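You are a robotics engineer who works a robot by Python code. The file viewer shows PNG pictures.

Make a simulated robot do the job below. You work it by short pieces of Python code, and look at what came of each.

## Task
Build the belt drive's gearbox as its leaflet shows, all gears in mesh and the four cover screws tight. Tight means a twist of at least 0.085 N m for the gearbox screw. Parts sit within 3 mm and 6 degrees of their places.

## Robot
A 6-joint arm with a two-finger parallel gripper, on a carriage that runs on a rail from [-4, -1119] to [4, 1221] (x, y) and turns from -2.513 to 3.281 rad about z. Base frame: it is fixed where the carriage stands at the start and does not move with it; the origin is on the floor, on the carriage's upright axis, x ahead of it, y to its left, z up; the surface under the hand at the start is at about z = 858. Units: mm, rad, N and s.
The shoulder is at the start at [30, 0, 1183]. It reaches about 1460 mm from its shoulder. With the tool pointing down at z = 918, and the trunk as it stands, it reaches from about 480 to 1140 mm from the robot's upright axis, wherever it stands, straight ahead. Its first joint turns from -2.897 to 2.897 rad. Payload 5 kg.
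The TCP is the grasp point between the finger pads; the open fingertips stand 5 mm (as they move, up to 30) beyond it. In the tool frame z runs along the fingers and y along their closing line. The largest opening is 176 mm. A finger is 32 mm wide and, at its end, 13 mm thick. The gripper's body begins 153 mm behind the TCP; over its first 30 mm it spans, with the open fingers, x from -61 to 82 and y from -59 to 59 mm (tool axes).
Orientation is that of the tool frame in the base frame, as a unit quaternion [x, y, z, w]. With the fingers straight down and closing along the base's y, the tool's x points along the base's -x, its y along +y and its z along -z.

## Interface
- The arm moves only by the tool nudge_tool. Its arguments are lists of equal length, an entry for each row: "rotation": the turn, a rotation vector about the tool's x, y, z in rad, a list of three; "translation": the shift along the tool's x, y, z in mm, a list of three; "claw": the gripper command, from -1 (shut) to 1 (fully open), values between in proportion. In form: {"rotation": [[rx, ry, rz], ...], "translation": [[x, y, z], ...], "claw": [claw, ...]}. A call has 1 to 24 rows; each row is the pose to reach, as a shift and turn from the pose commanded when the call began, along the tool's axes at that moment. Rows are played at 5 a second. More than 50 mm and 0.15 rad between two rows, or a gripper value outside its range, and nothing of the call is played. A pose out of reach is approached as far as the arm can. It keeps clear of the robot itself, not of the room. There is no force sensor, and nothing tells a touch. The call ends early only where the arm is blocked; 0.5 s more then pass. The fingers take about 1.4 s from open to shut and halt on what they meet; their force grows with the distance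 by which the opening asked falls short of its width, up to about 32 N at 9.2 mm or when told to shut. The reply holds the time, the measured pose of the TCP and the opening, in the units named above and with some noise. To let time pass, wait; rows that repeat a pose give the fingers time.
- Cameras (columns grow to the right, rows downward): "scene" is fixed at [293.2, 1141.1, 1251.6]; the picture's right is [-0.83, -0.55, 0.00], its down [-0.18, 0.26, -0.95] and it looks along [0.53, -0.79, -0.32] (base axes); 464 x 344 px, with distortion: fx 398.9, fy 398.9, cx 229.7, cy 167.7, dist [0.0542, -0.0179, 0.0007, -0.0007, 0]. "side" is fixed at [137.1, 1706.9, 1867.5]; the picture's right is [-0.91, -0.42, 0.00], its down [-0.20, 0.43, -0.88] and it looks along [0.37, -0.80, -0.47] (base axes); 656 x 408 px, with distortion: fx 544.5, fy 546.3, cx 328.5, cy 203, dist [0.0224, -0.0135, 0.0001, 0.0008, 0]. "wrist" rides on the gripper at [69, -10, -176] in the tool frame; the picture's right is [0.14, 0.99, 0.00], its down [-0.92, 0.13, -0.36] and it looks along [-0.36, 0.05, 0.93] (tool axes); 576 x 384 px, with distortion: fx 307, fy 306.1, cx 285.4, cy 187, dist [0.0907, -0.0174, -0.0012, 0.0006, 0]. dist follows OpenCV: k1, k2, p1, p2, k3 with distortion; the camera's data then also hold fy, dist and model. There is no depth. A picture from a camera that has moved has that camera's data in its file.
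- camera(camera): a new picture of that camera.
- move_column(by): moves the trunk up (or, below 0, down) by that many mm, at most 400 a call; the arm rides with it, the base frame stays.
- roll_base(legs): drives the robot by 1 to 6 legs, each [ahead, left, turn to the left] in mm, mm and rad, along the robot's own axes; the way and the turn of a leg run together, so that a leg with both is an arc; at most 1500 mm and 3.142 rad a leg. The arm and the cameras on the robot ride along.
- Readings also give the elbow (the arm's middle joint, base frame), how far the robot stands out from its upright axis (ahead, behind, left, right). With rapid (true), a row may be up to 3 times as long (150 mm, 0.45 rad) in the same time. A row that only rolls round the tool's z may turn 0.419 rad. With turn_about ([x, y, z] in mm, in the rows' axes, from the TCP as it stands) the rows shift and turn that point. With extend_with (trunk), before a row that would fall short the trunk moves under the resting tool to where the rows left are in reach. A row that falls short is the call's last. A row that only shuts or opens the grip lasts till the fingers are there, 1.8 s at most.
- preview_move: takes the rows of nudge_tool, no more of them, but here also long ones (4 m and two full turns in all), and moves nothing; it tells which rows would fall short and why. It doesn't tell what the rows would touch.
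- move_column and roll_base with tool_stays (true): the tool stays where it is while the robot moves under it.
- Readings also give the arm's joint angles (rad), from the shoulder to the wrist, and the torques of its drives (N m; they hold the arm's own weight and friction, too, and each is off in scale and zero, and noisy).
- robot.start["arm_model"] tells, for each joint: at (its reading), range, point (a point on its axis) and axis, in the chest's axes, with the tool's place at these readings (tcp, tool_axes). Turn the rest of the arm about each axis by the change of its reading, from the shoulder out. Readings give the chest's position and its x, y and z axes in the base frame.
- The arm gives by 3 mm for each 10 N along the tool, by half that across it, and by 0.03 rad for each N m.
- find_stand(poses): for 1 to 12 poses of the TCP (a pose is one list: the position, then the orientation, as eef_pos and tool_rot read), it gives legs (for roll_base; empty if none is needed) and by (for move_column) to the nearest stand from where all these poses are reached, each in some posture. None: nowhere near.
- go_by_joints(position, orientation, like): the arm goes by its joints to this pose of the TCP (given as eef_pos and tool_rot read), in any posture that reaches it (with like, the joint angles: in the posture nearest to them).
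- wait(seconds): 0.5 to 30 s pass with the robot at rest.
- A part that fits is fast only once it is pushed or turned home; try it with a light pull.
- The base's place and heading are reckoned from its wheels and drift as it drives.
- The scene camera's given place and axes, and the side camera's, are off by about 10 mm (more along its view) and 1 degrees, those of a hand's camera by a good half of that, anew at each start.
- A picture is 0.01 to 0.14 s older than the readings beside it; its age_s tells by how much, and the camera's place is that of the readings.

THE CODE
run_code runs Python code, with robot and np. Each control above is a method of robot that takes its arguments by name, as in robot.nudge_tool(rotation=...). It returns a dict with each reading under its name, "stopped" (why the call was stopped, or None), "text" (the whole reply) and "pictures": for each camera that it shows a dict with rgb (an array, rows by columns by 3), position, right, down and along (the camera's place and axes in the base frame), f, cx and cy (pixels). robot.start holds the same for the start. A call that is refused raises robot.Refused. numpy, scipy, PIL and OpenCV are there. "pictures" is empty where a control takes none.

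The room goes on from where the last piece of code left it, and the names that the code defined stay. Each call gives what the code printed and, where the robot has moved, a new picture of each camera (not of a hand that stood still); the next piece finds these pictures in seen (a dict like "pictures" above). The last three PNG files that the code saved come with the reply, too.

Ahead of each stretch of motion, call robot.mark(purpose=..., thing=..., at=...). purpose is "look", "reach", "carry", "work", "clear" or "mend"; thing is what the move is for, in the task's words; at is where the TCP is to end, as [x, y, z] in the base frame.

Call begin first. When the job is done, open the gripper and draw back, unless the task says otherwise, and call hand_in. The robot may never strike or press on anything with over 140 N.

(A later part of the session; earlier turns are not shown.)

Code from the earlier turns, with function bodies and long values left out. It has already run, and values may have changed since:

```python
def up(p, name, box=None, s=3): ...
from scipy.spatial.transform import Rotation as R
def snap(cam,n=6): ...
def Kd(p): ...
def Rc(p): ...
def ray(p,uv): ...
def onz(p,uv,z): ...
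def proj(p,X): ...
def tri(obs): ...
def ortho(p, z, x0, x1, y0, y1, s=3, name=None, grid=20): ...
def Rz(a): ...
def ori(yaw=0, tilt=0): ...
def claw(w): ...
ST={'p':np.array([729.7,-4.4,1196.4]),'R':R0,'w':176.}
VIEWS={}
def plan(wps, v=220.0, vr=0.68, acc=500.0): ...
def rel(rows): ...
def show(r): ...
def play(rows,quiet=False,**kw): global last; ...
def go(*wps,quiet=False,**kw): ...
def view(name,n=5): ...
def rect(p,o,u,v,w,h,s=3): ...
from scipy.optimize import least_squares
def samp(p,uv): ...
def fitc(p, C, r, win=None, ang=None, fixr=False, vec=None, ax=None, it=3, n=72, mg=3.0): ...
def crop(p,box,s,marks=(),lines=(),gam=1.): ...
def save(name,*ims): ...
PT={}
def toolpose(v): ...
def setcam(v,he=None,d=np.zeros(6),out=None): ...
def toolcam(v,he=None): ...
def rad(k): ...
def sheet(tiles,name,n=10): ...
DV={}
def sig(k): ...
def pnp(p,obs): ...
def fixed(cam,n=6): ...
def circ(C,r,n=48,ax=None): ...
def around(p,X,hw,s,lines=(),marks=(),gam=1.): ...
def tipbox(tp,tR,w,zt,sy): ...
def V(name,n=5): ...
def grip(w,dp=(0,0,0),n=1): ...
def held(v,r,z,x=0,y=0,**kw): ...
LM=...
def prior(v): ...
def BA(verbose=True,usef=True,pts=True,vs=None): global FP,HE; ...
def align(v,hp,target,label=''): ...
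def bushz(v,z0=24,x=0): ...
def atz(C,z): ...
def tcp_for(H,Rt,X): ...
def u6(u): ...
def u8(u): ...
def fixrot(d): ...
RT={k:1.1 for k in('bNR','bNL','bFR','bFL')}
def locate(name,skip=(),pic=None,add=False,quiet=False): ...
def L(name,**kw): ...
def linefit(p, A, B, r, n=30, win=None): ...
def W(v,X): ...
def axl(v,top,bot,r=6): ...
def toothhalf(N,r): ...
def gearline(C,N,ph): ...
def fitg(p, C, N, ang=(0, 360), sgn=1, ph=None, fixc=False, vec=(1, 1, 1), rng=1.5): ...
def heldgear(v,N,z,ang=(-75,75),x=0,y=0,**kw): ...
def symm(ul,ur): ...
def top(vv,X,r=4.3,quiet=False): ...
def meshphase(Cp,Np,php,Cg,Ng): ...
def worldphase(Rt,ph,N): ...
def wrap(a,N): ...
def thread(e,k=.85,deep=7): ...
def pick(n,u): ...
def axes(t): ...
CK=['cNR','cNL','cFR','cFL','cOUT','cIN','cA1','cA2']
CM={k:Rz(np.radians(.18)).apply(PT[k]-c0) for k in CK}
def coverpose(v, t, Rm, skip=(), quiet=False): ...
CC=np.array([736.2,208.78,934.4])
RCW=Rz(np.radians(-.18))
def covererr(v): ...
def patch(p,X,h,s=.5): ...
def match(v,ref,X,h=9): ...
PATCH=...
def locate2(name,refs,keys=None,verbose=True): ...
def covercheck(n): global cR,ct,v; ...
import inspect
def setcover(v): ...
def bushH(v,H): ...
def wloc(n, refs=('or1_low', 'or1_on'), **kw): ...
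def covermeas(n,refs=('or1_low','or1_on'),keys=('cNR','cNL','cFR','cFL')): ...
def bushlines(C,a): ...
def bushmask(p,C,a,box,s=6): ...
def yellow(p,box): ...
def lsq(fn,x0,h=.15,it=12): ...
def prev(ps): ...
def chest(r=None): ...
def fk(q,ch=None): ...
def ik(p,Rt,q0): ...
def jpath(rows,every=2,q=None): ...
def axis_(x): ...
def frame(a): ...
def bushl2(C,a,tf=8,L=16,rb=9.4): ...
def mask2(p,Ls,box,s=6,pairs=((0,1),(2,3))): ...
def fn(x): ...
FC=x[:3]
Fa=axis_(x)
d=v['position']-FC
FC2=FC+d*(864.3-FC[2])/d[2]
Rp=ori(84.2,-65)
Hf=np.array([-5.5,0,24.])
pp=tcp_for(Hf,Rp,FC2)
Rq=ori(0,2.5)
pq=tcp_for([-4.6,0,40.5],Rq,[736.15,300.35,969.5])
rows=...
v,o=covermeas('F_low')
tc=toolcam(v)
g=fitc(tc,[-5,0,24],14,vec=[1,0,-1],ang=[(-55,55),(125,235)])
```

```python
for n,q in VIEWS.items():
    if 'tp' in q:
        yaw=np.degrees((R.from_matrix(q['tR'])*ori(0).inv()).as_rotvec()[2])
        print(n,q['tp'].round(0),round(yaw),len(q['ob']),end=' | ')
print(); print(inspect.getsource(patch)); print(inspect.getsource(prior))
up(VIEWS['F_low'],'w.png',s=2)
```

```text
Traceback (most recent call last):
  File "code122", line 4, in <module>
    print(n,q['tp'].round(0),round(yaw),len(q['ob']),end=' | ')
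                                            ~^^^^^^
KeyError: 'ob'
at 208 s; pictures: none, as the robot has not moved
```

```python
for n,q in VIEWS.items():
    if 'tp' in q and 'ob' in q:
        yaw=np.degrees((R.from_matrix(q['tR'])*ori(0).inv()).as_rotvec()[2])
        print(n,q['tp'].round(0).tolist(),round(yaw),len(q['ob']),end=' | ')
print(); print(RT)
up(VIEWS['F_low'],'w.png',s=2)
```

```text
A_down [629.0, 370.0, 891.0] 0 0 | A_held [630.0, 371.0, 891.0] 0 0 | h4_high [736.0, 127.0, 964.0] 90 12 | h4_low [736.0, 129.0, 908.0] 90 7 | h4_in [736.0, 129.0, 897.0] 90 7 | h4_in2 [736.0, 129.0, 897.0] 90 7 | h4_pull [736.0, 129.0, 900.0] 90 6 | h4_in3 [736.0, 129.0, 895.0] 90 7 | h4_pull2 [736.0, 129.0, 895.0] 90 6 | B_down [743.0, 415.0, 896.0] 90 2 | B_held [743.0, 418.0, 898.0] 90 1 | h3_low [739.0, 191.0, 908.0] 90 5 | h3_low2 [735.0, 190.0, 907.0] 90 4 | h3_in [736.0, 190.0, 896.0] 90 4 | D_down [900.0, 603.0, 898.0] 90 3 | D_held [901.0, 606.0, 898.0] 90 3 | h2_low [733.0, 246.0, 909.0] 90 3 | h2_low2 [736.0, 248.0, 906.0] 90 3 | h2_in [737.0, 248.0, 896.0] 90 3 | E_down [830.0, 731.0, 890.0] 90 4 | E_held [830.0, 730.0, 891.0] 90 1 | h1_low [738.0, 299.0, 910.0] 90 3 | h1_low2 [737.0, 300.0, 907.0] 90 3 | h1_in [737.0, 301.0, 897.0] 90 5 | ax1_down [875.0, 448.0, 943.0] 90 2 | ax1_held [876.0, 450.0, 943.0] 90 1 | ax1_high [736.0, 191.0, 1021.0] 90 11 | ax1_low [734.0, 191.0, 963.0] 90 7 | ax1_in [736.0, 190.0, 941.0] 90 5 | ax2_down [876.0, 514.0, 944.0] 90 2 | ax2_held [876.0, 514.0, 944.0] 90 3 | ax2_low [736.0, 248.0, 963.0] 90 4 | ax2_in [736.0, 247.0, 941.0] 90 2 | in_down [631.0, 184.0, 959.0] 90 5 | in_held [629.0, 185.0, 960.0] 90 3 | in_low [736.0, 301.0, 986.0] 90 7 | in_in [736.0, 301.0, 967.0] 90 5 | or1_down [839.0, 310.0, 882.0] 0 5 | or1_held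 [838.0, 309.0, 883.0] 0 5 | or1_low [736.0, 190.0, 973.0] 0 8 | or1_on [737.0, 190.0, 960.0] 0 8 | or1_in [738.0, 190.0, 906.0] 0 4 | brass_down [747.0, -30.0, 902.0] -36 3 | brass_held [747.0, -30.0, 901.0] -35 3 | brass_low [737.0, 248.0, 984.0] -42 8 | brass_on [734.0, 248.0, 972.0] -42 8 | brass_mesh [736.0, 248.0, 929.0] -42 7 | brass_in [735.0, 248.0, 917.0] -42 5 | steel_down [649.0, -224.0, 901.0] -43 0 | steel_held [650.0, -226.0, 900.0] -39 0 | steel_low [736.0, 191.0, 982.0] -43 9 | steel_on [736.0, 189.0, 971.0] -43 9 | steel_mesh [736.0, 189.0, 945.0] -43 8 | steel_in [737.0, 189.0, 931.0] -43 7 | black_down [799.0, -206.0, 966.0] -43 0 | black_held [798.0, -207.0, 966.0] -43 0 | black_low [737.0, 128.0, 985.0] -47 4 | black_on [738.0, 126.0, 976.0] -48 4 | black_in [737.0, 127.0, 966.0] -48 3 | white_down [769.0, 583.0, 898.0] -45 2 | white_held [769.0, 583.0, 898.0] -45 3 | white_low [736.0, 249.0, 979.0] -45 8 | white_low2 [736.0, 249.0, 979.0] -45 8 | white_mend [773.0, 543.0, 892.0] -45 2 | white_mend2 [773.0, 543.0, 893.0] -45 2 | white_down2 [770.0, 546.0, 904.0] -45 2 | white_held2 [769.0, 547.0, 903.0] -45 2 | white_up [757.0, 431.0, 1022.0] -45 7 | white_low3 [738.0, 248.0, 984.0] -45 9 | white_on [738.0, 246.0, 976.0] -45 9 | white_in [736.0, 247.0, 946.0] -45 8 | or2_down [610.0, 698.0, 882.0] -45 3 | or2_held [612.0, 699.0, 882.0] -45 3 | or2_low [736.0, 189.0, 973.0] -45 8 | or2_on [736.0, 191.0, 961.0] -45 9 | or2_in [737.0, 190.0, 945.0] -45 8 | cover_down [955.0, 207.0, 916.0] 0 5 | cover_held [956.0, 208.0, 916.0] 0 6 | cover_up [946.0, 207.0, 1026.0] 0 2 | cover_high [737.0, 220.0, 1015.0] 0 4 | cover_low [737.0, 220.0, 982.0] -1 5 | cover_on [735.0, 219.0, 975.0] 0 4 | cover_on2 [735.0, 219.0, 975.0] 0 4 | cover_on3 [735.0, 219.0, 976.0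] 0 4 | cover_on4 [737.0, 219.0, 976.0] 0 4 | cover_on5 [737.0, 219.0, 975.0] 0 3 | cover_on6 [737.0, 219.0, 975.0] 0 3 | cover_on7 [735.0, 219.0, 975.0] 0 3 | cover_on8 [737.0, 219.0, 975.0] -1 4 | cover_on9 [736.0, 220.0, 975.0] 0 4 | cover_free [736.0, 220.0, 975.0] 0 3 | C_down [841.0, 243.0, 890.0] 0 1 | C_low [740.0, 128.0, 1009.0] 0 5 | C_on [741.0, 128.0, 991.0] 0 5 | C_in [741.0, 128.0, 969.0] 0 2 | C_in2 [741.0, 129.0, 969.0] 0 0 | C_in3 [740.0, 129.0, 970.0] 0 0 | C_in4 [741.0, 128.0, 970.0] 0 0 | C_in5 [741.0, 127.0, 970.0] 0 0 | C_free [742.0, 127.0, 970.0] 0 0 | F_hover [703.0, 734.0, 904.0] 84 3 | F_down [704.0, 739.0, 880.0] 74 4 | F_held [705.0, 737.0, 878.0] 74 3 | F_low [730.0, 302.0, 1010.0] 0 3 | 
{'bNR': 1.1, 'bNL': 1.1, 'bFR': 1.1, 'bFL': 1.1, 'f1': 0.8, 'f2': 0.8, 'k1': 0.8, 'k2': 0.8, 'm2a': 0.8, 'p1': 0.8, 'p2': 0.8, 'p3': 0.8}
at 208 s; pictures: w.png
```

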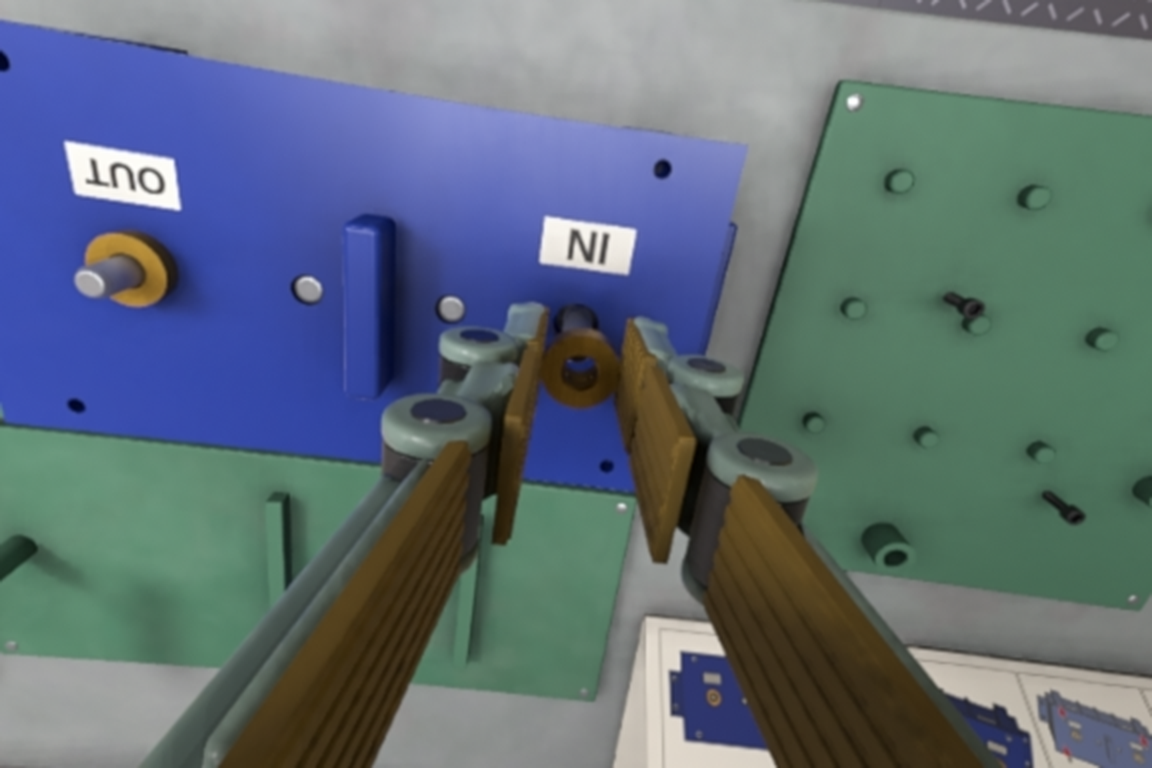

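```python
COV={'c':np.array([735.56,209.43,936.55]),'yaw':2.39}
REF0={n:dict(VIEWS[n]) for n in ['cover_free','C_low','C_on']}; COV0=dict(COV)
def movecover(c,yaw):
    COV['c']=np.array([c[0],c[1],936.55]); COV['yaw']=yaw; Q=Rz(yaw/1000)*RCW
    for k in CK: PT[k]=COV['c']+Q.apply(CM[k]*[1,1,0])
    D=Rz((yaw-COV0['yaw'])/1000)
    for n,q in REF0.items():
        o=dict(q); o['position']=COV['c']+D.apply(q['position']-COV0['c'])
        for a in('right','down','along'): o[a]=D.apply(q[a])
        VIEWS['ref_'+n]=o
    print({k:(PT[k]-PT['b'+k[1:]])[:2].round(2).tolist() for k in['cNR','cNL','cFR','cFL']})
movecover(CC+[-.1,-.25,0],5.5)
ortho(VIEWS['ref_cover_free'],936.55,650,820,75,340,s=4,name='o.png')
CP={'lo1':[700,112,936.55],'lo2':[700,143,936.55],'li1':[700,285,936.55],'li2':[700,316,936.55]}
def cloc(n,skip=(),refs=('ref_cover_free','ref_C_low'),hh=13,verbose=True,world=()):
    # tool pose from the cover's holes and labels
    if n not in VIEWS: view(n)
    v=locate(n,skip=[k for k in LM if k[0]!='c' and k not in world]+list(skip),quiet=True); ob=[]
    for k,X in CP.items():
        if k in skip: continue
        X=np.array(X,float); o=[m for m in (match(v,VIEWS[rf],X,hh) for rf in refs) if m and m[1]>.93 and np.linalg.norm(m[0])<3]
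        if o: ob.append((k,X,np.mean([m[2] for m in o],0)))
    ob+=[(k,PT[k],u) for k,u in v['ob'].items()]
    m,sd=prior(v); sd=sd*np.array([1.6]*3+[1]*3); b={a:v[a] for a in('f','fy','cx','cy','dist')}
    Xs=np.array([o[1] for o in ob]); us=np.array([o[2] for o in ob])
    def fn(x):
        z=((proj(setcam(v,None,x,b),Xs)-us)/.15).ravel(); return np.r_[np.sign(z)*np.sqrt(4*np.log1p(z*z/4)),(x-m)/sd]
    s=least_squares(fn,DV[n]); DV[n]=s.x; setcam(v,None,s.x)
    if verbose: print(n,{o[0]:(proj(v,o[1])[0]-o[2]).round(1).tolist() for o in ob},'\n  tool',v['tp'],'tool-cmd',v['tp']-v['cmd']['p'],'mrad',(R.from_matrix(v['tR'])*v['cmd']['R'].inv()).as_rotvec()*1000,'sd',np.sqrt(np.diag(np.linalg.inv(s.jac.T@s.jac))))
    return v
v=cloc('F_low')
HF=atz(g['C'],25.3); aF=np.array([.044,0,1]); e=align(v,HF+16*aF,[736.15,300.35,963.2]); print(PT['cIN'])
save('c.png',around(v,[736,300,950],36,10,lines=[circ(PT['cIN'],9.7),circ([736.15,300.35,962],6),circ([736.3,300.3,936],6)]))
```

```text
{'cNR': [0.51, -0.56], 'cNL': [-0.73, -0.38], 'cFR': [0.86, 0.14], 'cFL': [-0.72, 0.07]}
F_low {'lo1': [0.0, -0.0], 'lo2': [0.0, -0.0], 'li1': [-0.0, -0.0], 'li2': [0.0, 0.0], 'cNL': [-0.1, -0.1], 'cFR': [0.0, 0.1], 'cFL': [-0.0, 0.0]} 
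  tool [ 729.72  301.84 1009.01] tool-cmd [-0.06  0.49 -0.75] mrad [-3.75 -2.33 -0.3 ] sd [0.1  0.1  0.17 0.91 0.96 0.42]
 part at [736.13 301.66 967.96] to go [ 0.02 -1.31 -4.76]
[735.9  299.8  936.55]
at 208 s; pictures: o.png, c.png
```

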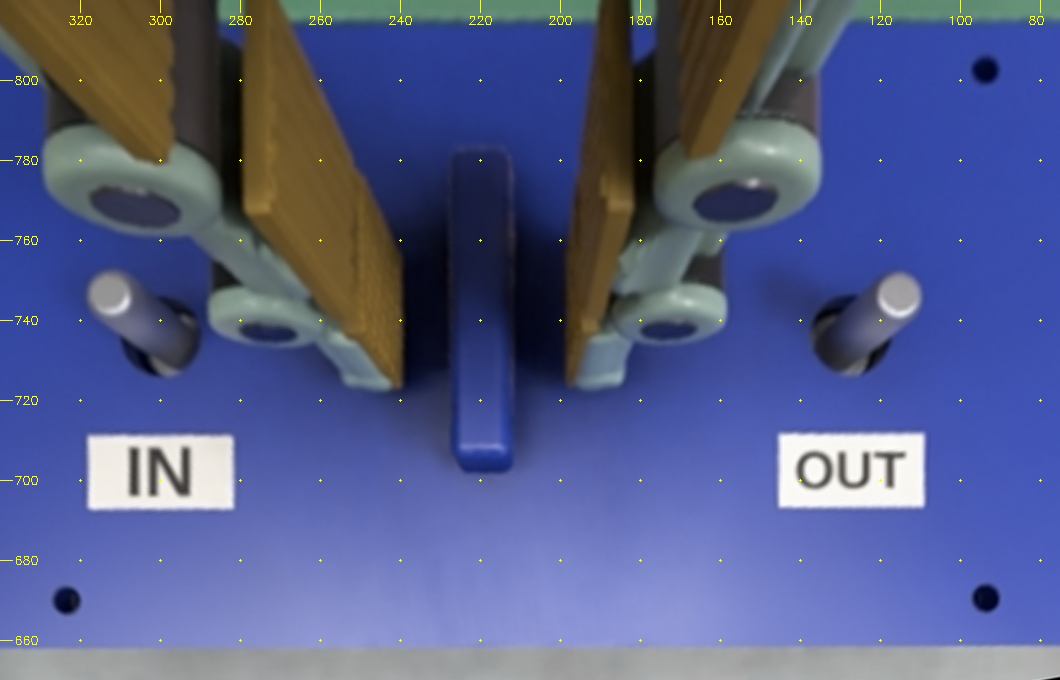

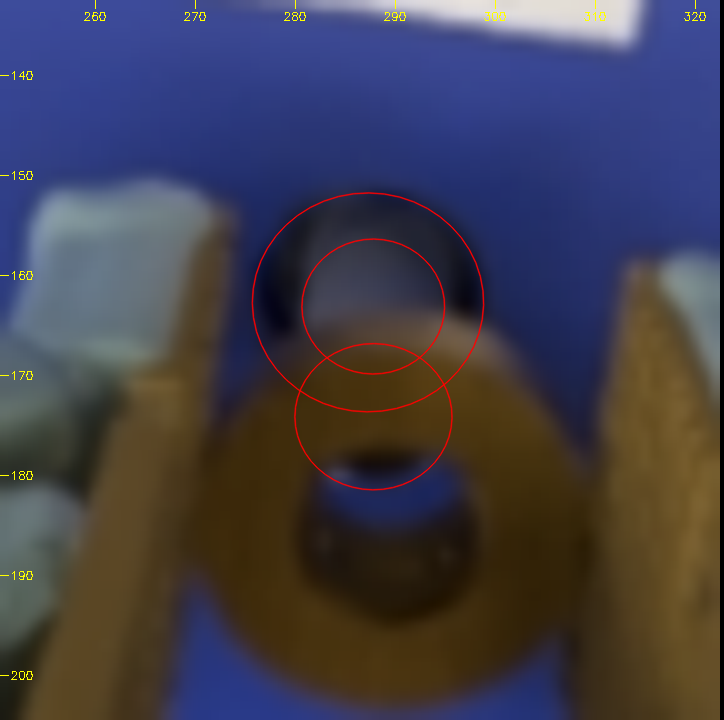

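```python
thread(e,deep=14)
v=cloc('F_on'); tc=toolcam(v)
g=fitc(tc,HF,14,vec=[1,0,-1],ang=[(-55,55),(125,235)]); print(g['C'],g['r'],g['mad'])
e=align(v,g['C']+16*aF,PT['cIN'])
save('c.png',around(tc,HF,32,12,lines=bushl2(g['C'],aF,7.6,16,9.4)),around(tc,HF,32,12,gam=.7))
```

```text
t 209.3 pos [727.8, 301.1, 991.3] err [-2.01  0.86  0.3 ] mrad [-4. -2. -0.] w 27.8 tq [1.61, -57.36, 2.26, -12.42, 0.32, 0.18, 0.03] 
F_on {'lo2': [0.1, -0.0], 'li1': [0.0, 0.0], 'li2': [0.0, 0.0], 'cNL': [-0.1, -0.1], 'cFR': [-0.0, 0.1], 'cFL': [-0.0, 0.1]} 
  tool [728.91 300.68 990.67] tool-cmd [-0.9   0.44 -0.32] mrad [-2.54 -1.94  0.8 ] sd [0.08 0.08 0.17 0.88 0.99 0.44]
[-5.19  0.04 25.3 ] 13.786786555394665 0.06311034164169094
 part at [735.28 300.63 949.62] to go [  0.62  -0.83 -13.07]
at 209 s; pictures: scene, wrist, side, c.png
```

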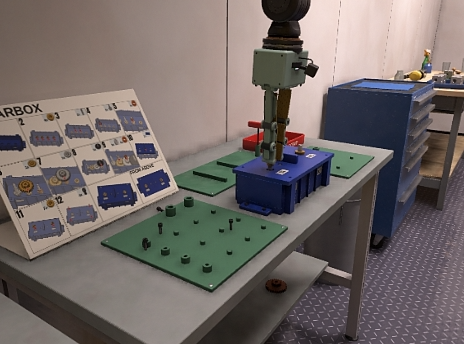

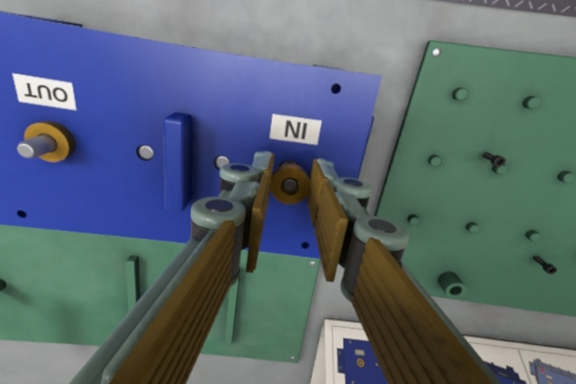

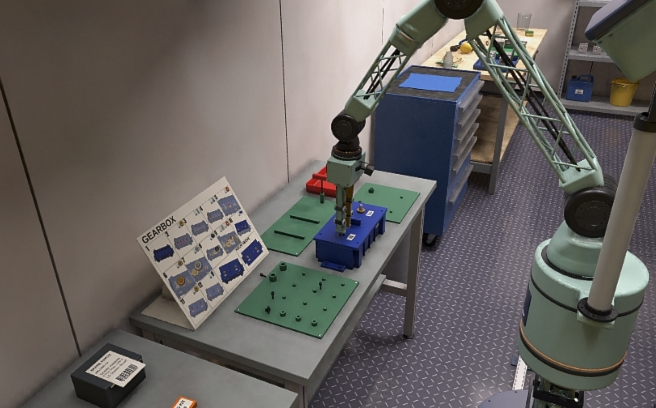

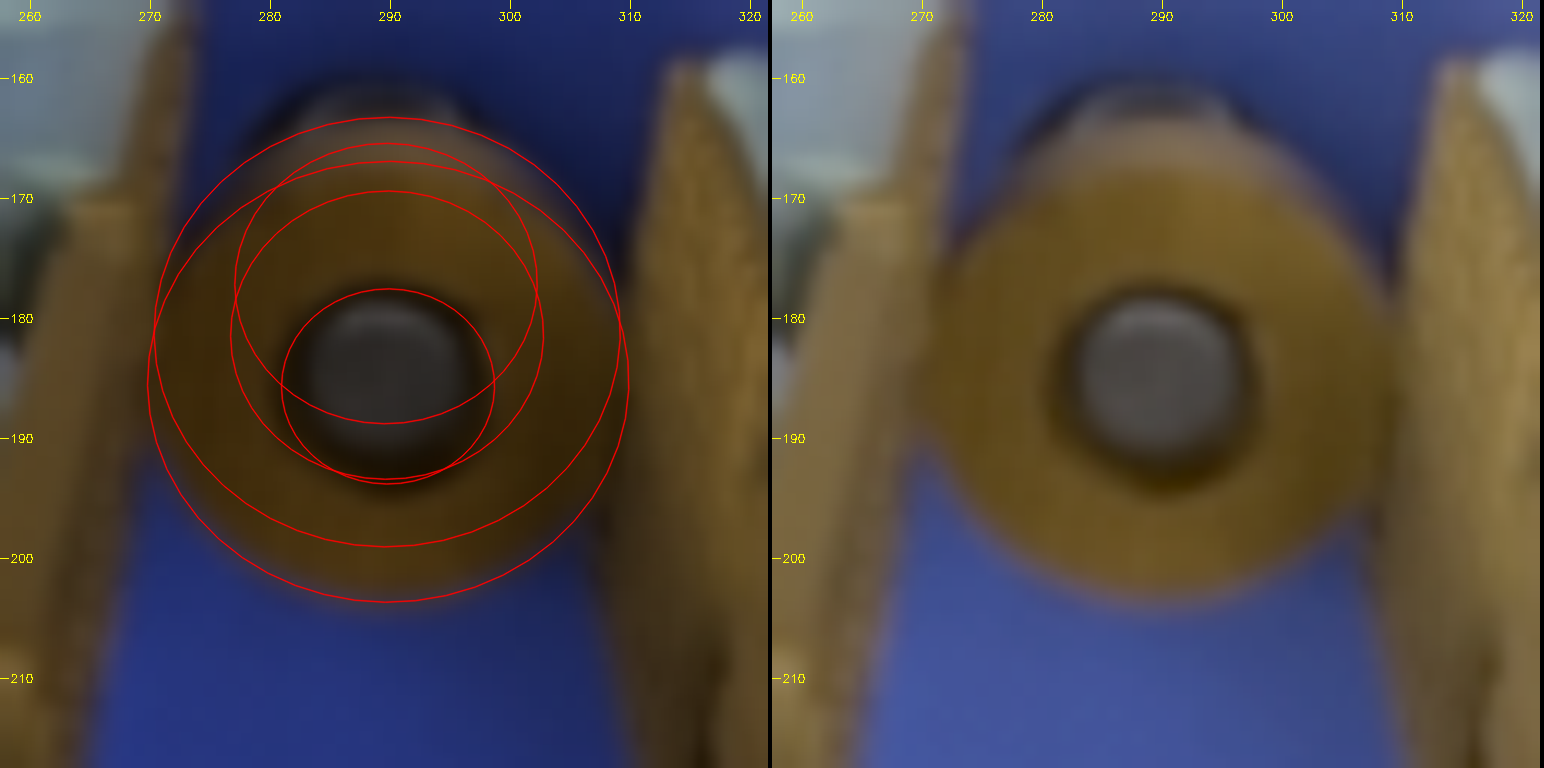

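```python
robot.mark(purpose='work',thing='bushing',at=(ST['p']+[.9,-.6,-21]).tolist())
go(dict(p=ST['p']+[.9,-.6,-10],v=45,r=0),dict(p=ST['p']+[.9,-.6,-23.2],v=18))
v=cloc('F_in'); tc=toolcam(v)
g=fitc(tc,HF,14,vec=[1,0,-1],ang=[(-55,55),(125,235)]); print(g['C'],g['r'],g['mad'])
e=align(v,g['C']+8*aF,PT['cIN'])
save('c.png',around(tc,HF,32,12,lines=bushl2(g['C'],aF,7.6,16,9.4)),around(tc,HF,32,12,gam=.7))
ortho(v,936.55,650,820,75,340,s=4,name='o.png')
```

```text
t 210.6 pos [729.8, 299.3, 969.5] err [-0.91 -0.34  1.7 ] mrad [ 0. -4.  0.] w 27.8 tq [2.36, -56.67, 2.59, -10.06, 0.23, 0.61, 0.05] 
F_in {'lo2': [0.0, -0.0], 'li1': [0.0, 0.1], 'li2': [-0.0, 0.1], 'cNL': [-0.1, -0.1], 'cFL': [0.1, -0.0]} 
  tool [729.06 299.77 969.21] tool-cmd [-1.65  0.13  1.41] mrad [-0.63 -3.03  1.28] sd [0.07 0.07 0.14 1.   1.08 0.54]
[-5.17  0.11 25.3 ] 14.098488488261912 0.14974921899549543
 part at [735.42 299.87 936.17] to go [ 0.48 -0.07  0.38]
at 211 s; pictures: scene, wrist, side, c.png, o.png
```

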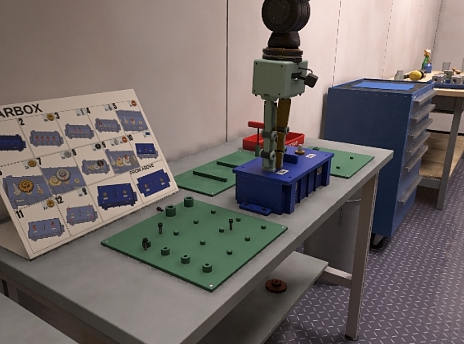

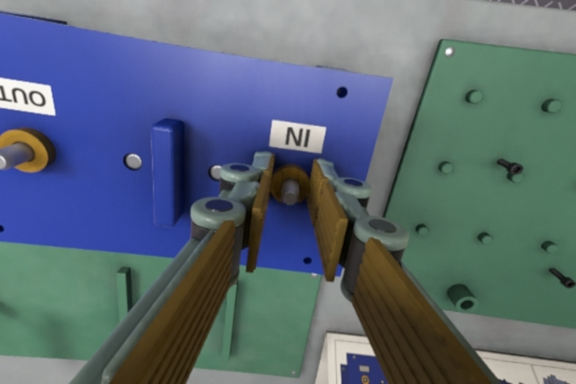

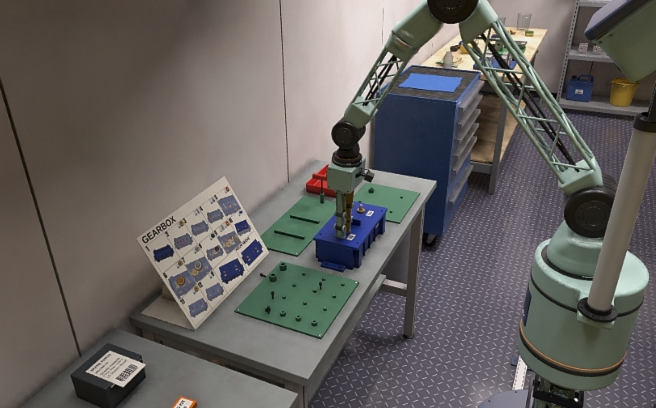

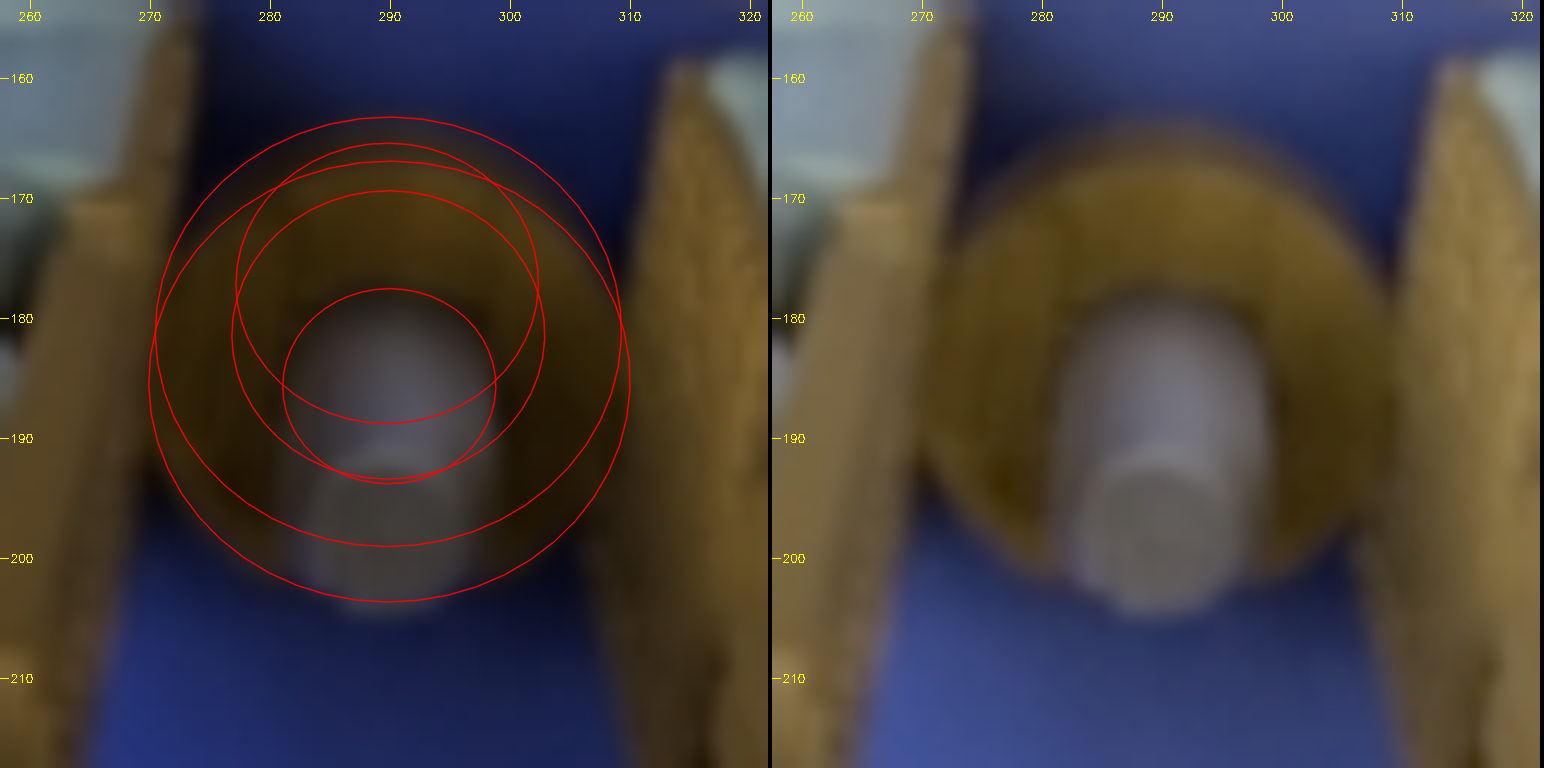

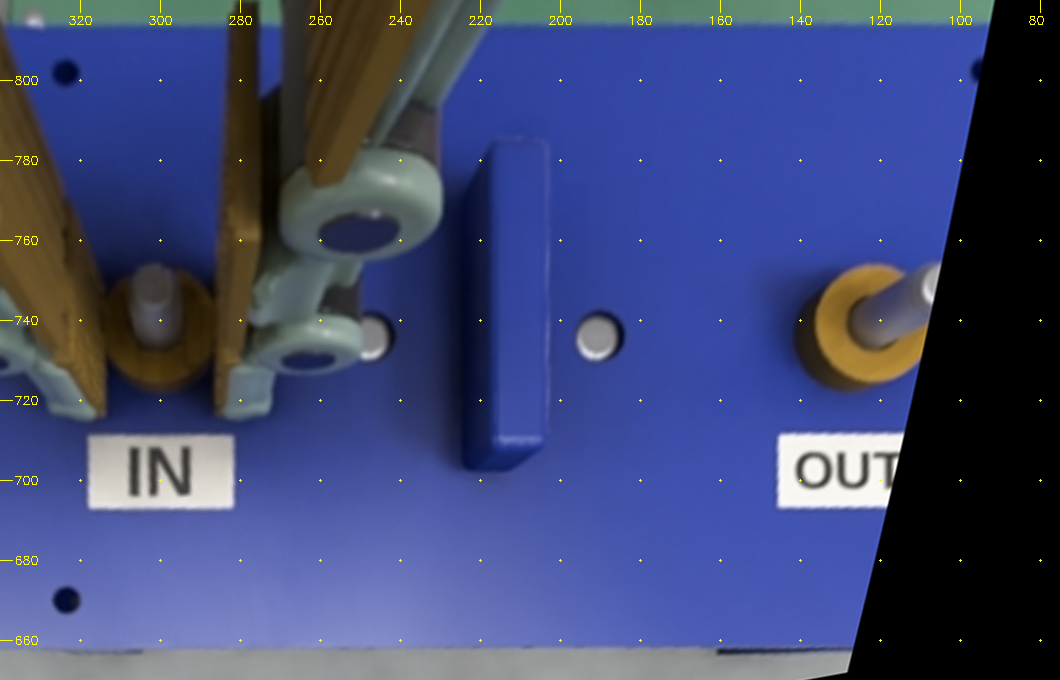

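```python
PATCH.update({'q12':[667,449,861],'q13':[667,516,861],'q14':[732,516,861],'q15':[802,516,861],'q16':[880,349,856.5],'q17':[877,513,875.4],'q18':[732,583,861],'q19':[802,583,861]})
for n in ['F_low','F_on','F_in']:
    VIEWS[n+'_w']=dict(VIEWS[n])
    vv,o=covermeas(n+'_w',refs=('or1_low','or1_on','cover_high','cover_low','cover_on2'))
save('d.png',*[around(VIEWS[n],PT['cNL'],9,28,gam=.6) for n in ['F_low','F_on','F_in']])
print(VIEWS['F_in']['position'])
```

```text
F_low_w {'q1': (3, [-0.5, -0.0]), 'q10': (3, [-0.3, 0.0]), 'q11': (5, [-0.4, -0.1]), 'q12': (1, [0.1, -0.0]), 'q15': (1, [0.4, 0.1]), 'q17': (3, [-0.0, -0.2])} 
  tool [ 729.82  301.57 1009.86] tool-cmd [0.03 0.22 0.1 ] mrad [-4.35 -1.78 -0.07] sd [0.23 0.24 0.35 1.09 1.04 0.8 ]
cNL - boss [-0.56 -0.53] 3.24 0.02 72
cFR - boss [ 1.49 -0.92] 3.18 0.05 72
cFL - boss [-0.21 -0.1 ] 3.14 0.03 72
F_on_w {'q1': (3, [-0.6, 0.1]), 'q8': (1, [-0.2, 0.1]), 'q10': (2, [-0.1, -0.0]), 'q11': (3, [-0.5, 0.0]), 'q12': (1, [-0.0, 0.0]), 'q15': (1, [0.3, 0.1]), 'q17': (3, [0.1, -0.2])} 
  tool [728.84 300.27 991.3 ] tool-cmd [-0.97  0.03  0.31] mrad [-2.24 -2.3   0.18] sd [0.19 0.22 0.3  1.02 0.91 0.69]
cNL - boss [-0.68 -0.56] 3.27 0.03 72
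cFR - boss [ 0.99 -0.78] 3.18 0.06 72
cFL - boss [-0.37 -0.26] 3.22 0.04 72
F_in_w {'q1': (3, [-0.5, 0.0]), 'q8': (1, [-0.2, 0.0]), 'q10': (3, [-0.0, 0.0]), 'q11': (5, [-0.5, 0.0]), 'q12': (1, [0.1, 0.1]), 'q15': (1, [0.2, 0.0]), 'q17': (3, [0.1, -0.3])} 
  tool [729.27 299.28 969.65] tool-cmd [-1.44 -0.36  1.85] mrad [-0.8  -3.06  0.99] sd [0.18 0.2  0.28 1.   0.89 0.68]
cNL - boss [-0.41 -0.7 ] 3.28 0.04 72
cFL - boss [-0.15 -0.41] 3.18 0.05 72
[ 651.1   286.14 1140.89]
at 211 s; pictures: d.png
```

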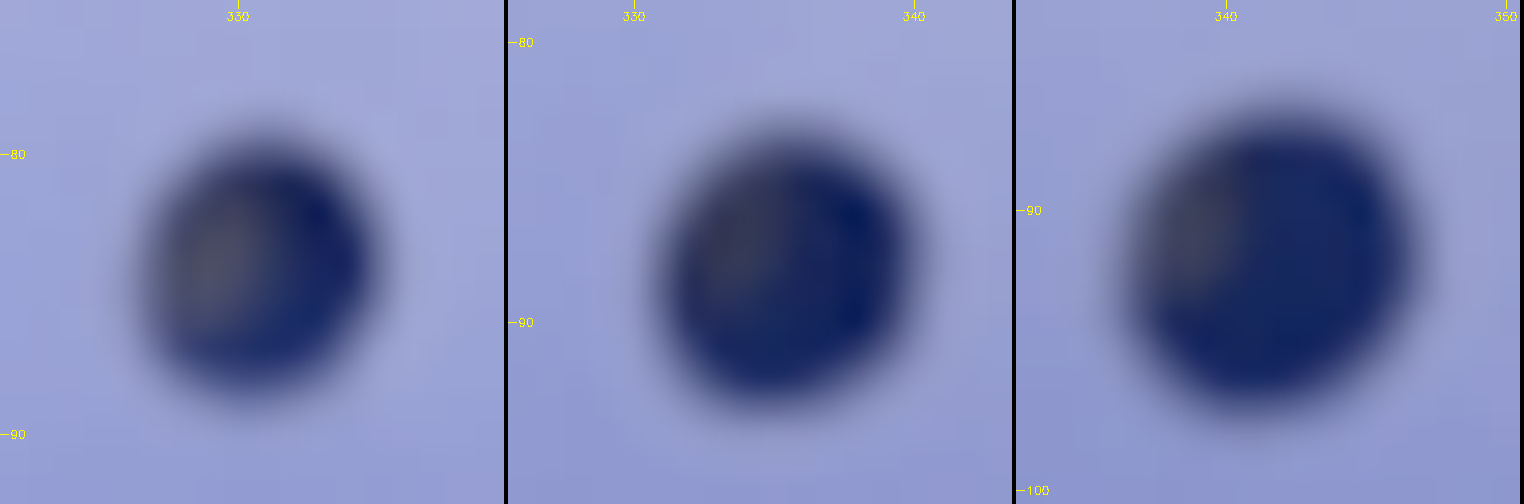

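```python
SC={'sc1':np.array([720.6,495.1,880.]),'sc2':np.array([831.8,593.7,880.]),'sc3':np.array([807,660.4,880.])}
def screwl(T,a=(0,0,-1),rh=4.25,hh=5,rs=2.5,L=24):
    a=np.array(a,float); a/=np.linalg.norm(a); ax=frame(a); T=np.array(T,float)
    return [circ(T,rh,ax=ax),circ(T+hh*a,rh,ax=ax),circ(T+hh*a,rs,ax=ax),circ(T+L*a,rs,ax=ax)]
ims=[];ims2=[]
for n,k in [('F_down','sc3'),('F_down','sc2'),('F_down','sc1'),('F_in_w','sc1')]:
    ims.append(around(VIEWS[n],SC[k]-[0,0,11],(14,22),14,gam=.6,lines=screwl(SC[k]))); ims2.append(around(VIEWS[n],SC[k]-[0,0,11],(14,22),14,gam=.6))
save('c.png',*ims); save('d.png',*ims2)
ims=[]
for n in ['F_down','cover_free','C_low','ax2_down','D_down']:
    ims.append(around(VIEWS[n],[916,502,853],(22,22),8,gam=.6))
save('e.png',*ims)
```

```text
at 211 s; pictures: c.png, d.png, e.png
```

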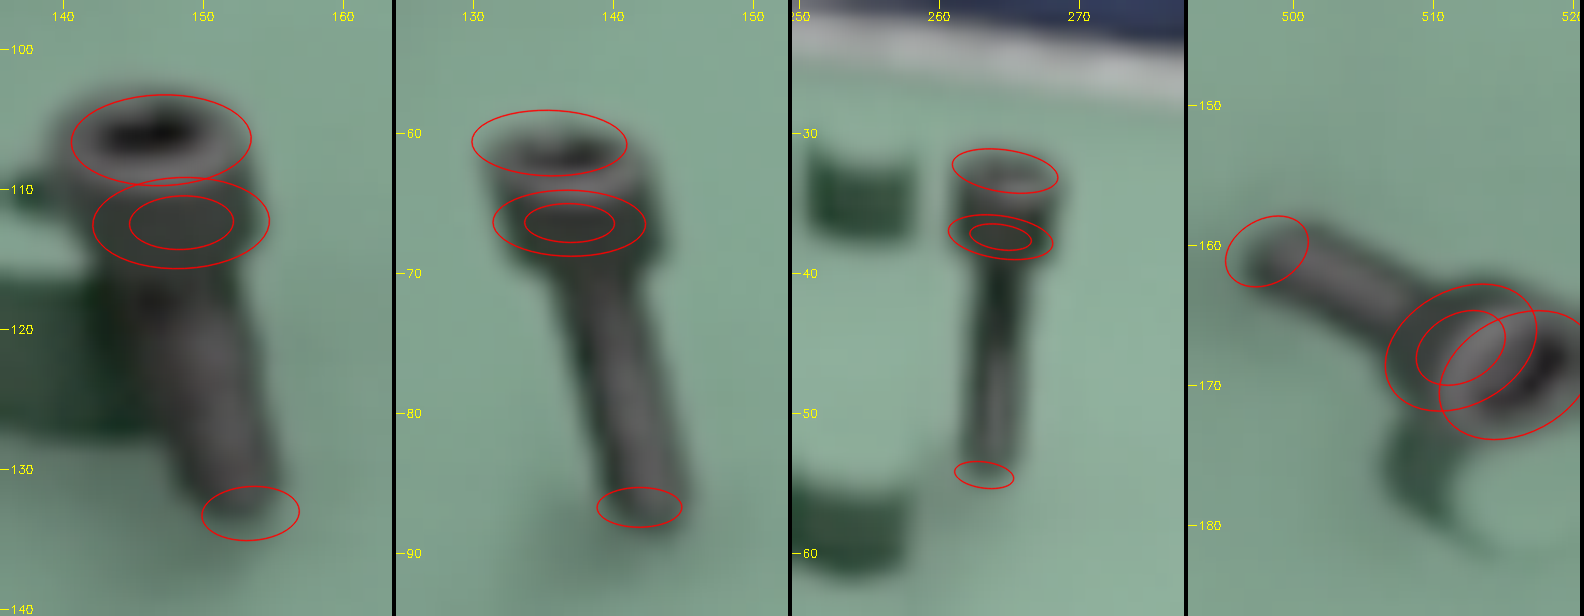

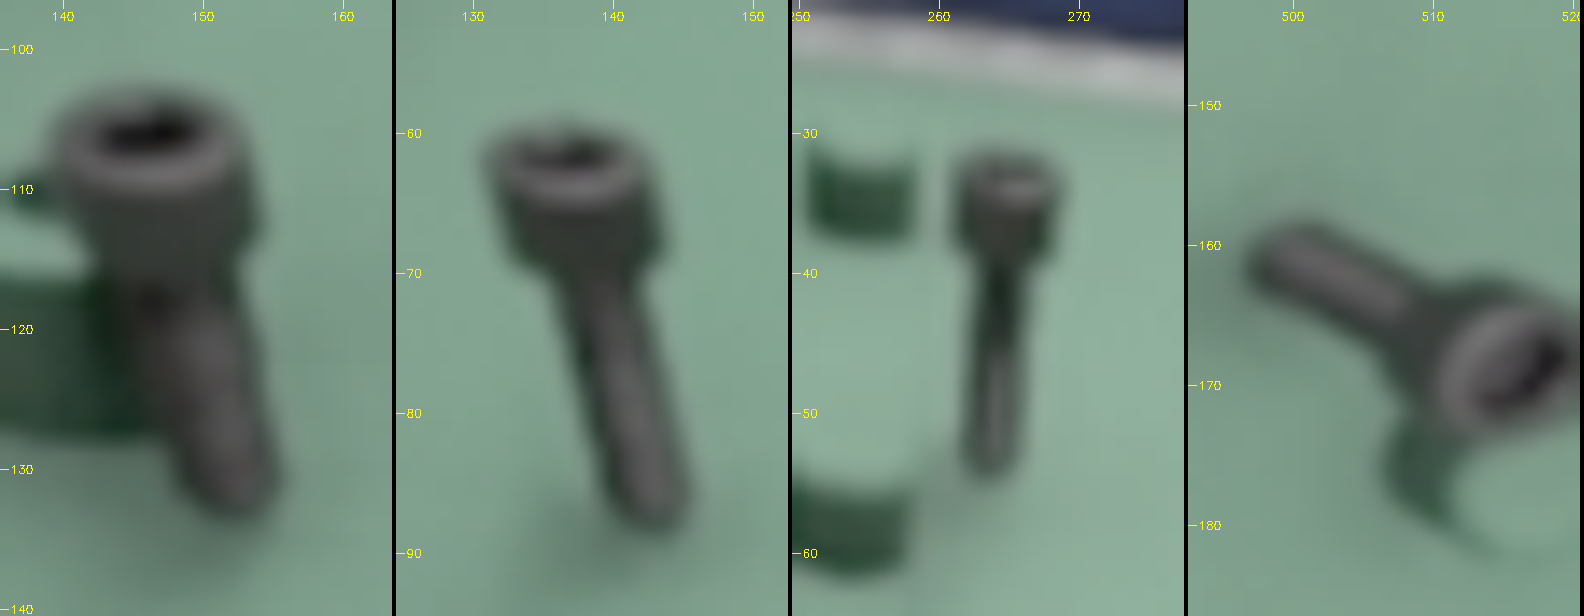

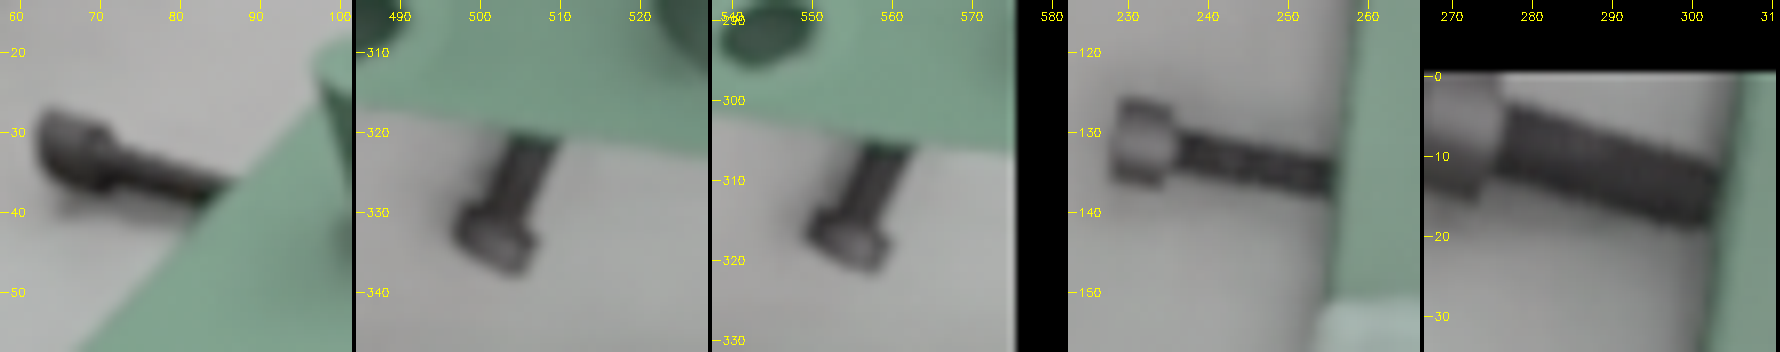

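```python
def greenless(p,box):
    x0,y0,x1,y1=box; I=p['f32'][y0:y1,x0:x1]; g=(I[...,1]-I[...,0]); 
    b=np.concatenate([g[0],g[-1],g[:,0],g[:,-1]]); return np.clip(1-g/np.median(b),0,1)
def darkm(p,box,lo=None):
    x0,y0,x1,y1=box; I=p['f32'][y0:y1,x0:x1].mean(-1); b=np.median(np.concatenate([I[0],I[-1],I[:,0],I[:,-1]])); lo=np.percentile(I,3)*1.6 if lo is None else lo
    return np.clip((b*.9-I)/(b*.9-lo),0,1)
def boxof(p,Ls,m=4):
    uv=proj(p,np.vstack(Ls)); b=(int(uv[:,0].min())-m,int(uv[:,1].min())-m,int(uv[:,0].max())+m+1,int(uv[:,1].max())+m+1)
    return b if b[0]>=0 and b[1]>=0 and b[2]<=576 and b[3]<=384 else None
for k,names in [('sc2',['F_down','F_hover','D_down','D_held','white_down','E_down','F_low_w','F_in_w']),('sc1',['F_down','white_mend','white_up','F_low_w','F_on_w','F_in_w','white_down'])]:
    ob=[]
    for n in names:
        q=VIEWS[n]; b=boxof(q,screwl(SC[k]))
        if b: ob.append((n,q,b,darkm(q,b)))
    def fn(x): return np.concatenate([(mask2(q,screwl(x[:3],rh=x[3],hh=x[4],rs=x[5],L=x[6]),b)-y).ravel() for n,q,b,y in ob])
    x=lsq(fn,np.r_[SC[k],4.25,5,2.5,23.5],it=15); print(k,x,[o[0] for o in ob])
    save(k+'.png',*[around(q,x[:3]-[0,0,11],(18,20),8,gam=.6,lines=screwl(x[:3],rh=x[3],hh=x[4],rs=x[5],L=x[6])) for n,q,b,y in ob])
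```

```text
sc2 [830.75 595.8  879.83   4.21   6.13   2.55  23.28] ['F_down', 'F_hover', 'D_down', 'D_held', 'white_down', 'F_low_w']
sc1 [720.69 495.93 878.81   4.72   4.41   2.85  22.62] ['F_down', 'white_mend', 'white_up', 'F_low_w', 'F_on_w', 'F_in_w', 'white_down']
at 211 s; pictures: sc2.png
```

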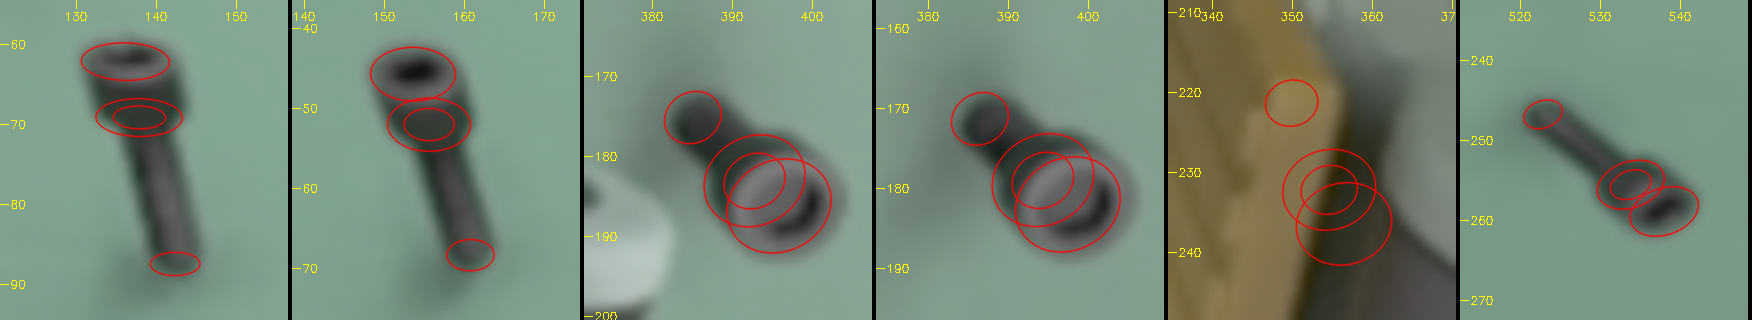

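```python
SC['sc1']=np.array([720.7,495.8,879.6]); SC['sc2']=np.array([830.6,595.8,879.7])
robot.mark(purpose='clear',thing='bushing',at=[729.5,299.6,1020])
grip(40,dp=(-1,0,1.6))
v=cloc('F_free')
tgt=SC['sc1']+[0,0,23]
robot.mark(purpose='reach',thing='screw',at=tgt.tolist())
go(dict(p=[729.5,299.6,1022],R=ori(0),r=20),dict(p=[722,470,1000],R=ori(60),w=26,r=60),dict(p=tgt+[0,0,30],R=ori(75),w=24,r=10),dict(p=tgt,v=80))
v=L('sc1_down',pic='w.png'); v=locate2('sc1_down',['or1_low','cover_high','in_low','ax2_low','white_up'])
tc=toolcam(v); T=(SC['sc1']-v['tp'])@v['tR']; print(T)
save('c.png',around(tc,T+[0,0,8],(26,26),14,gam=.6,lines=screwl(T,(0,0,1),rh=4.7,hh=6,L=23.3)),around(tc,T+[0,0,8],(26,26),14,gam=.6))
```

```text
t 211.3 pos [727.6, 299.8, 970.1] err [-2.11  0.16  0.7 ] mrad [ 0. -6.  0.] w 39.8 tq [1.78, -57.45, 2.09, -11.56, 0.46, -0.02, -0.04] 
F_free {'lo2': [0.0, -0.1], 'li1': [0.0, 0.1], 'li2': [-0.0, 0.1], 'cNL': [-0.1, -0.1], 'cFL': [0.1, 0.0]} 
  tool [727.68 299.94 970.4 ] tool-cmd [-2.03  0.3   1.01] mrad [-0.51 -4.99  1.07] sd [0.07 0.07 0.14 1.   1.08 0.54]
t 214.9 pos [719.8, 493.9, 900.5] err [-0.9 -1.9 -2.1] mrad [-2. -1.  1.] w 24.0 tq [2.42, -63.8, 2.3, -10.01, 0.4, 0.11, 0.08] 
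sc1_down loc {'s2': [0.2, -0.1], 's3': [0.1, -0.2], 'k1': [-0.3, -0.2], 'k2': [-0.8, 0.0], 'p1': [0.2, 0.9], 'p2': [-0.0, 0.8], 'p3': [-0.2, 0.0]} 
  tool [720.13 493.83 901.02] tool-cmd [-0.57 -1.97 -1.58] mrad [-3.08 -1.66  1.38] sd [0.12 0.15 0.19]
sc1_down {'q1': (1, [1.2, 0.0]), 'q9': (4, [-0.0, 0.2]), 'q17': (2, [0.1, 0.0]), 'q18': (1, [-0.2, 0.7])} 
  tool [720.13 494.06 901.11] tool-cmd [-0.57 -1.74 -1.49] mrad [-3.92 -1.3   1.05] sd [0.11 0.08 0.15 0.93 1.   0.52]
[-1.9  -0.05 21.5 ]
at 215 s; pictures: scene, wrist, side, w.png, c.png
```

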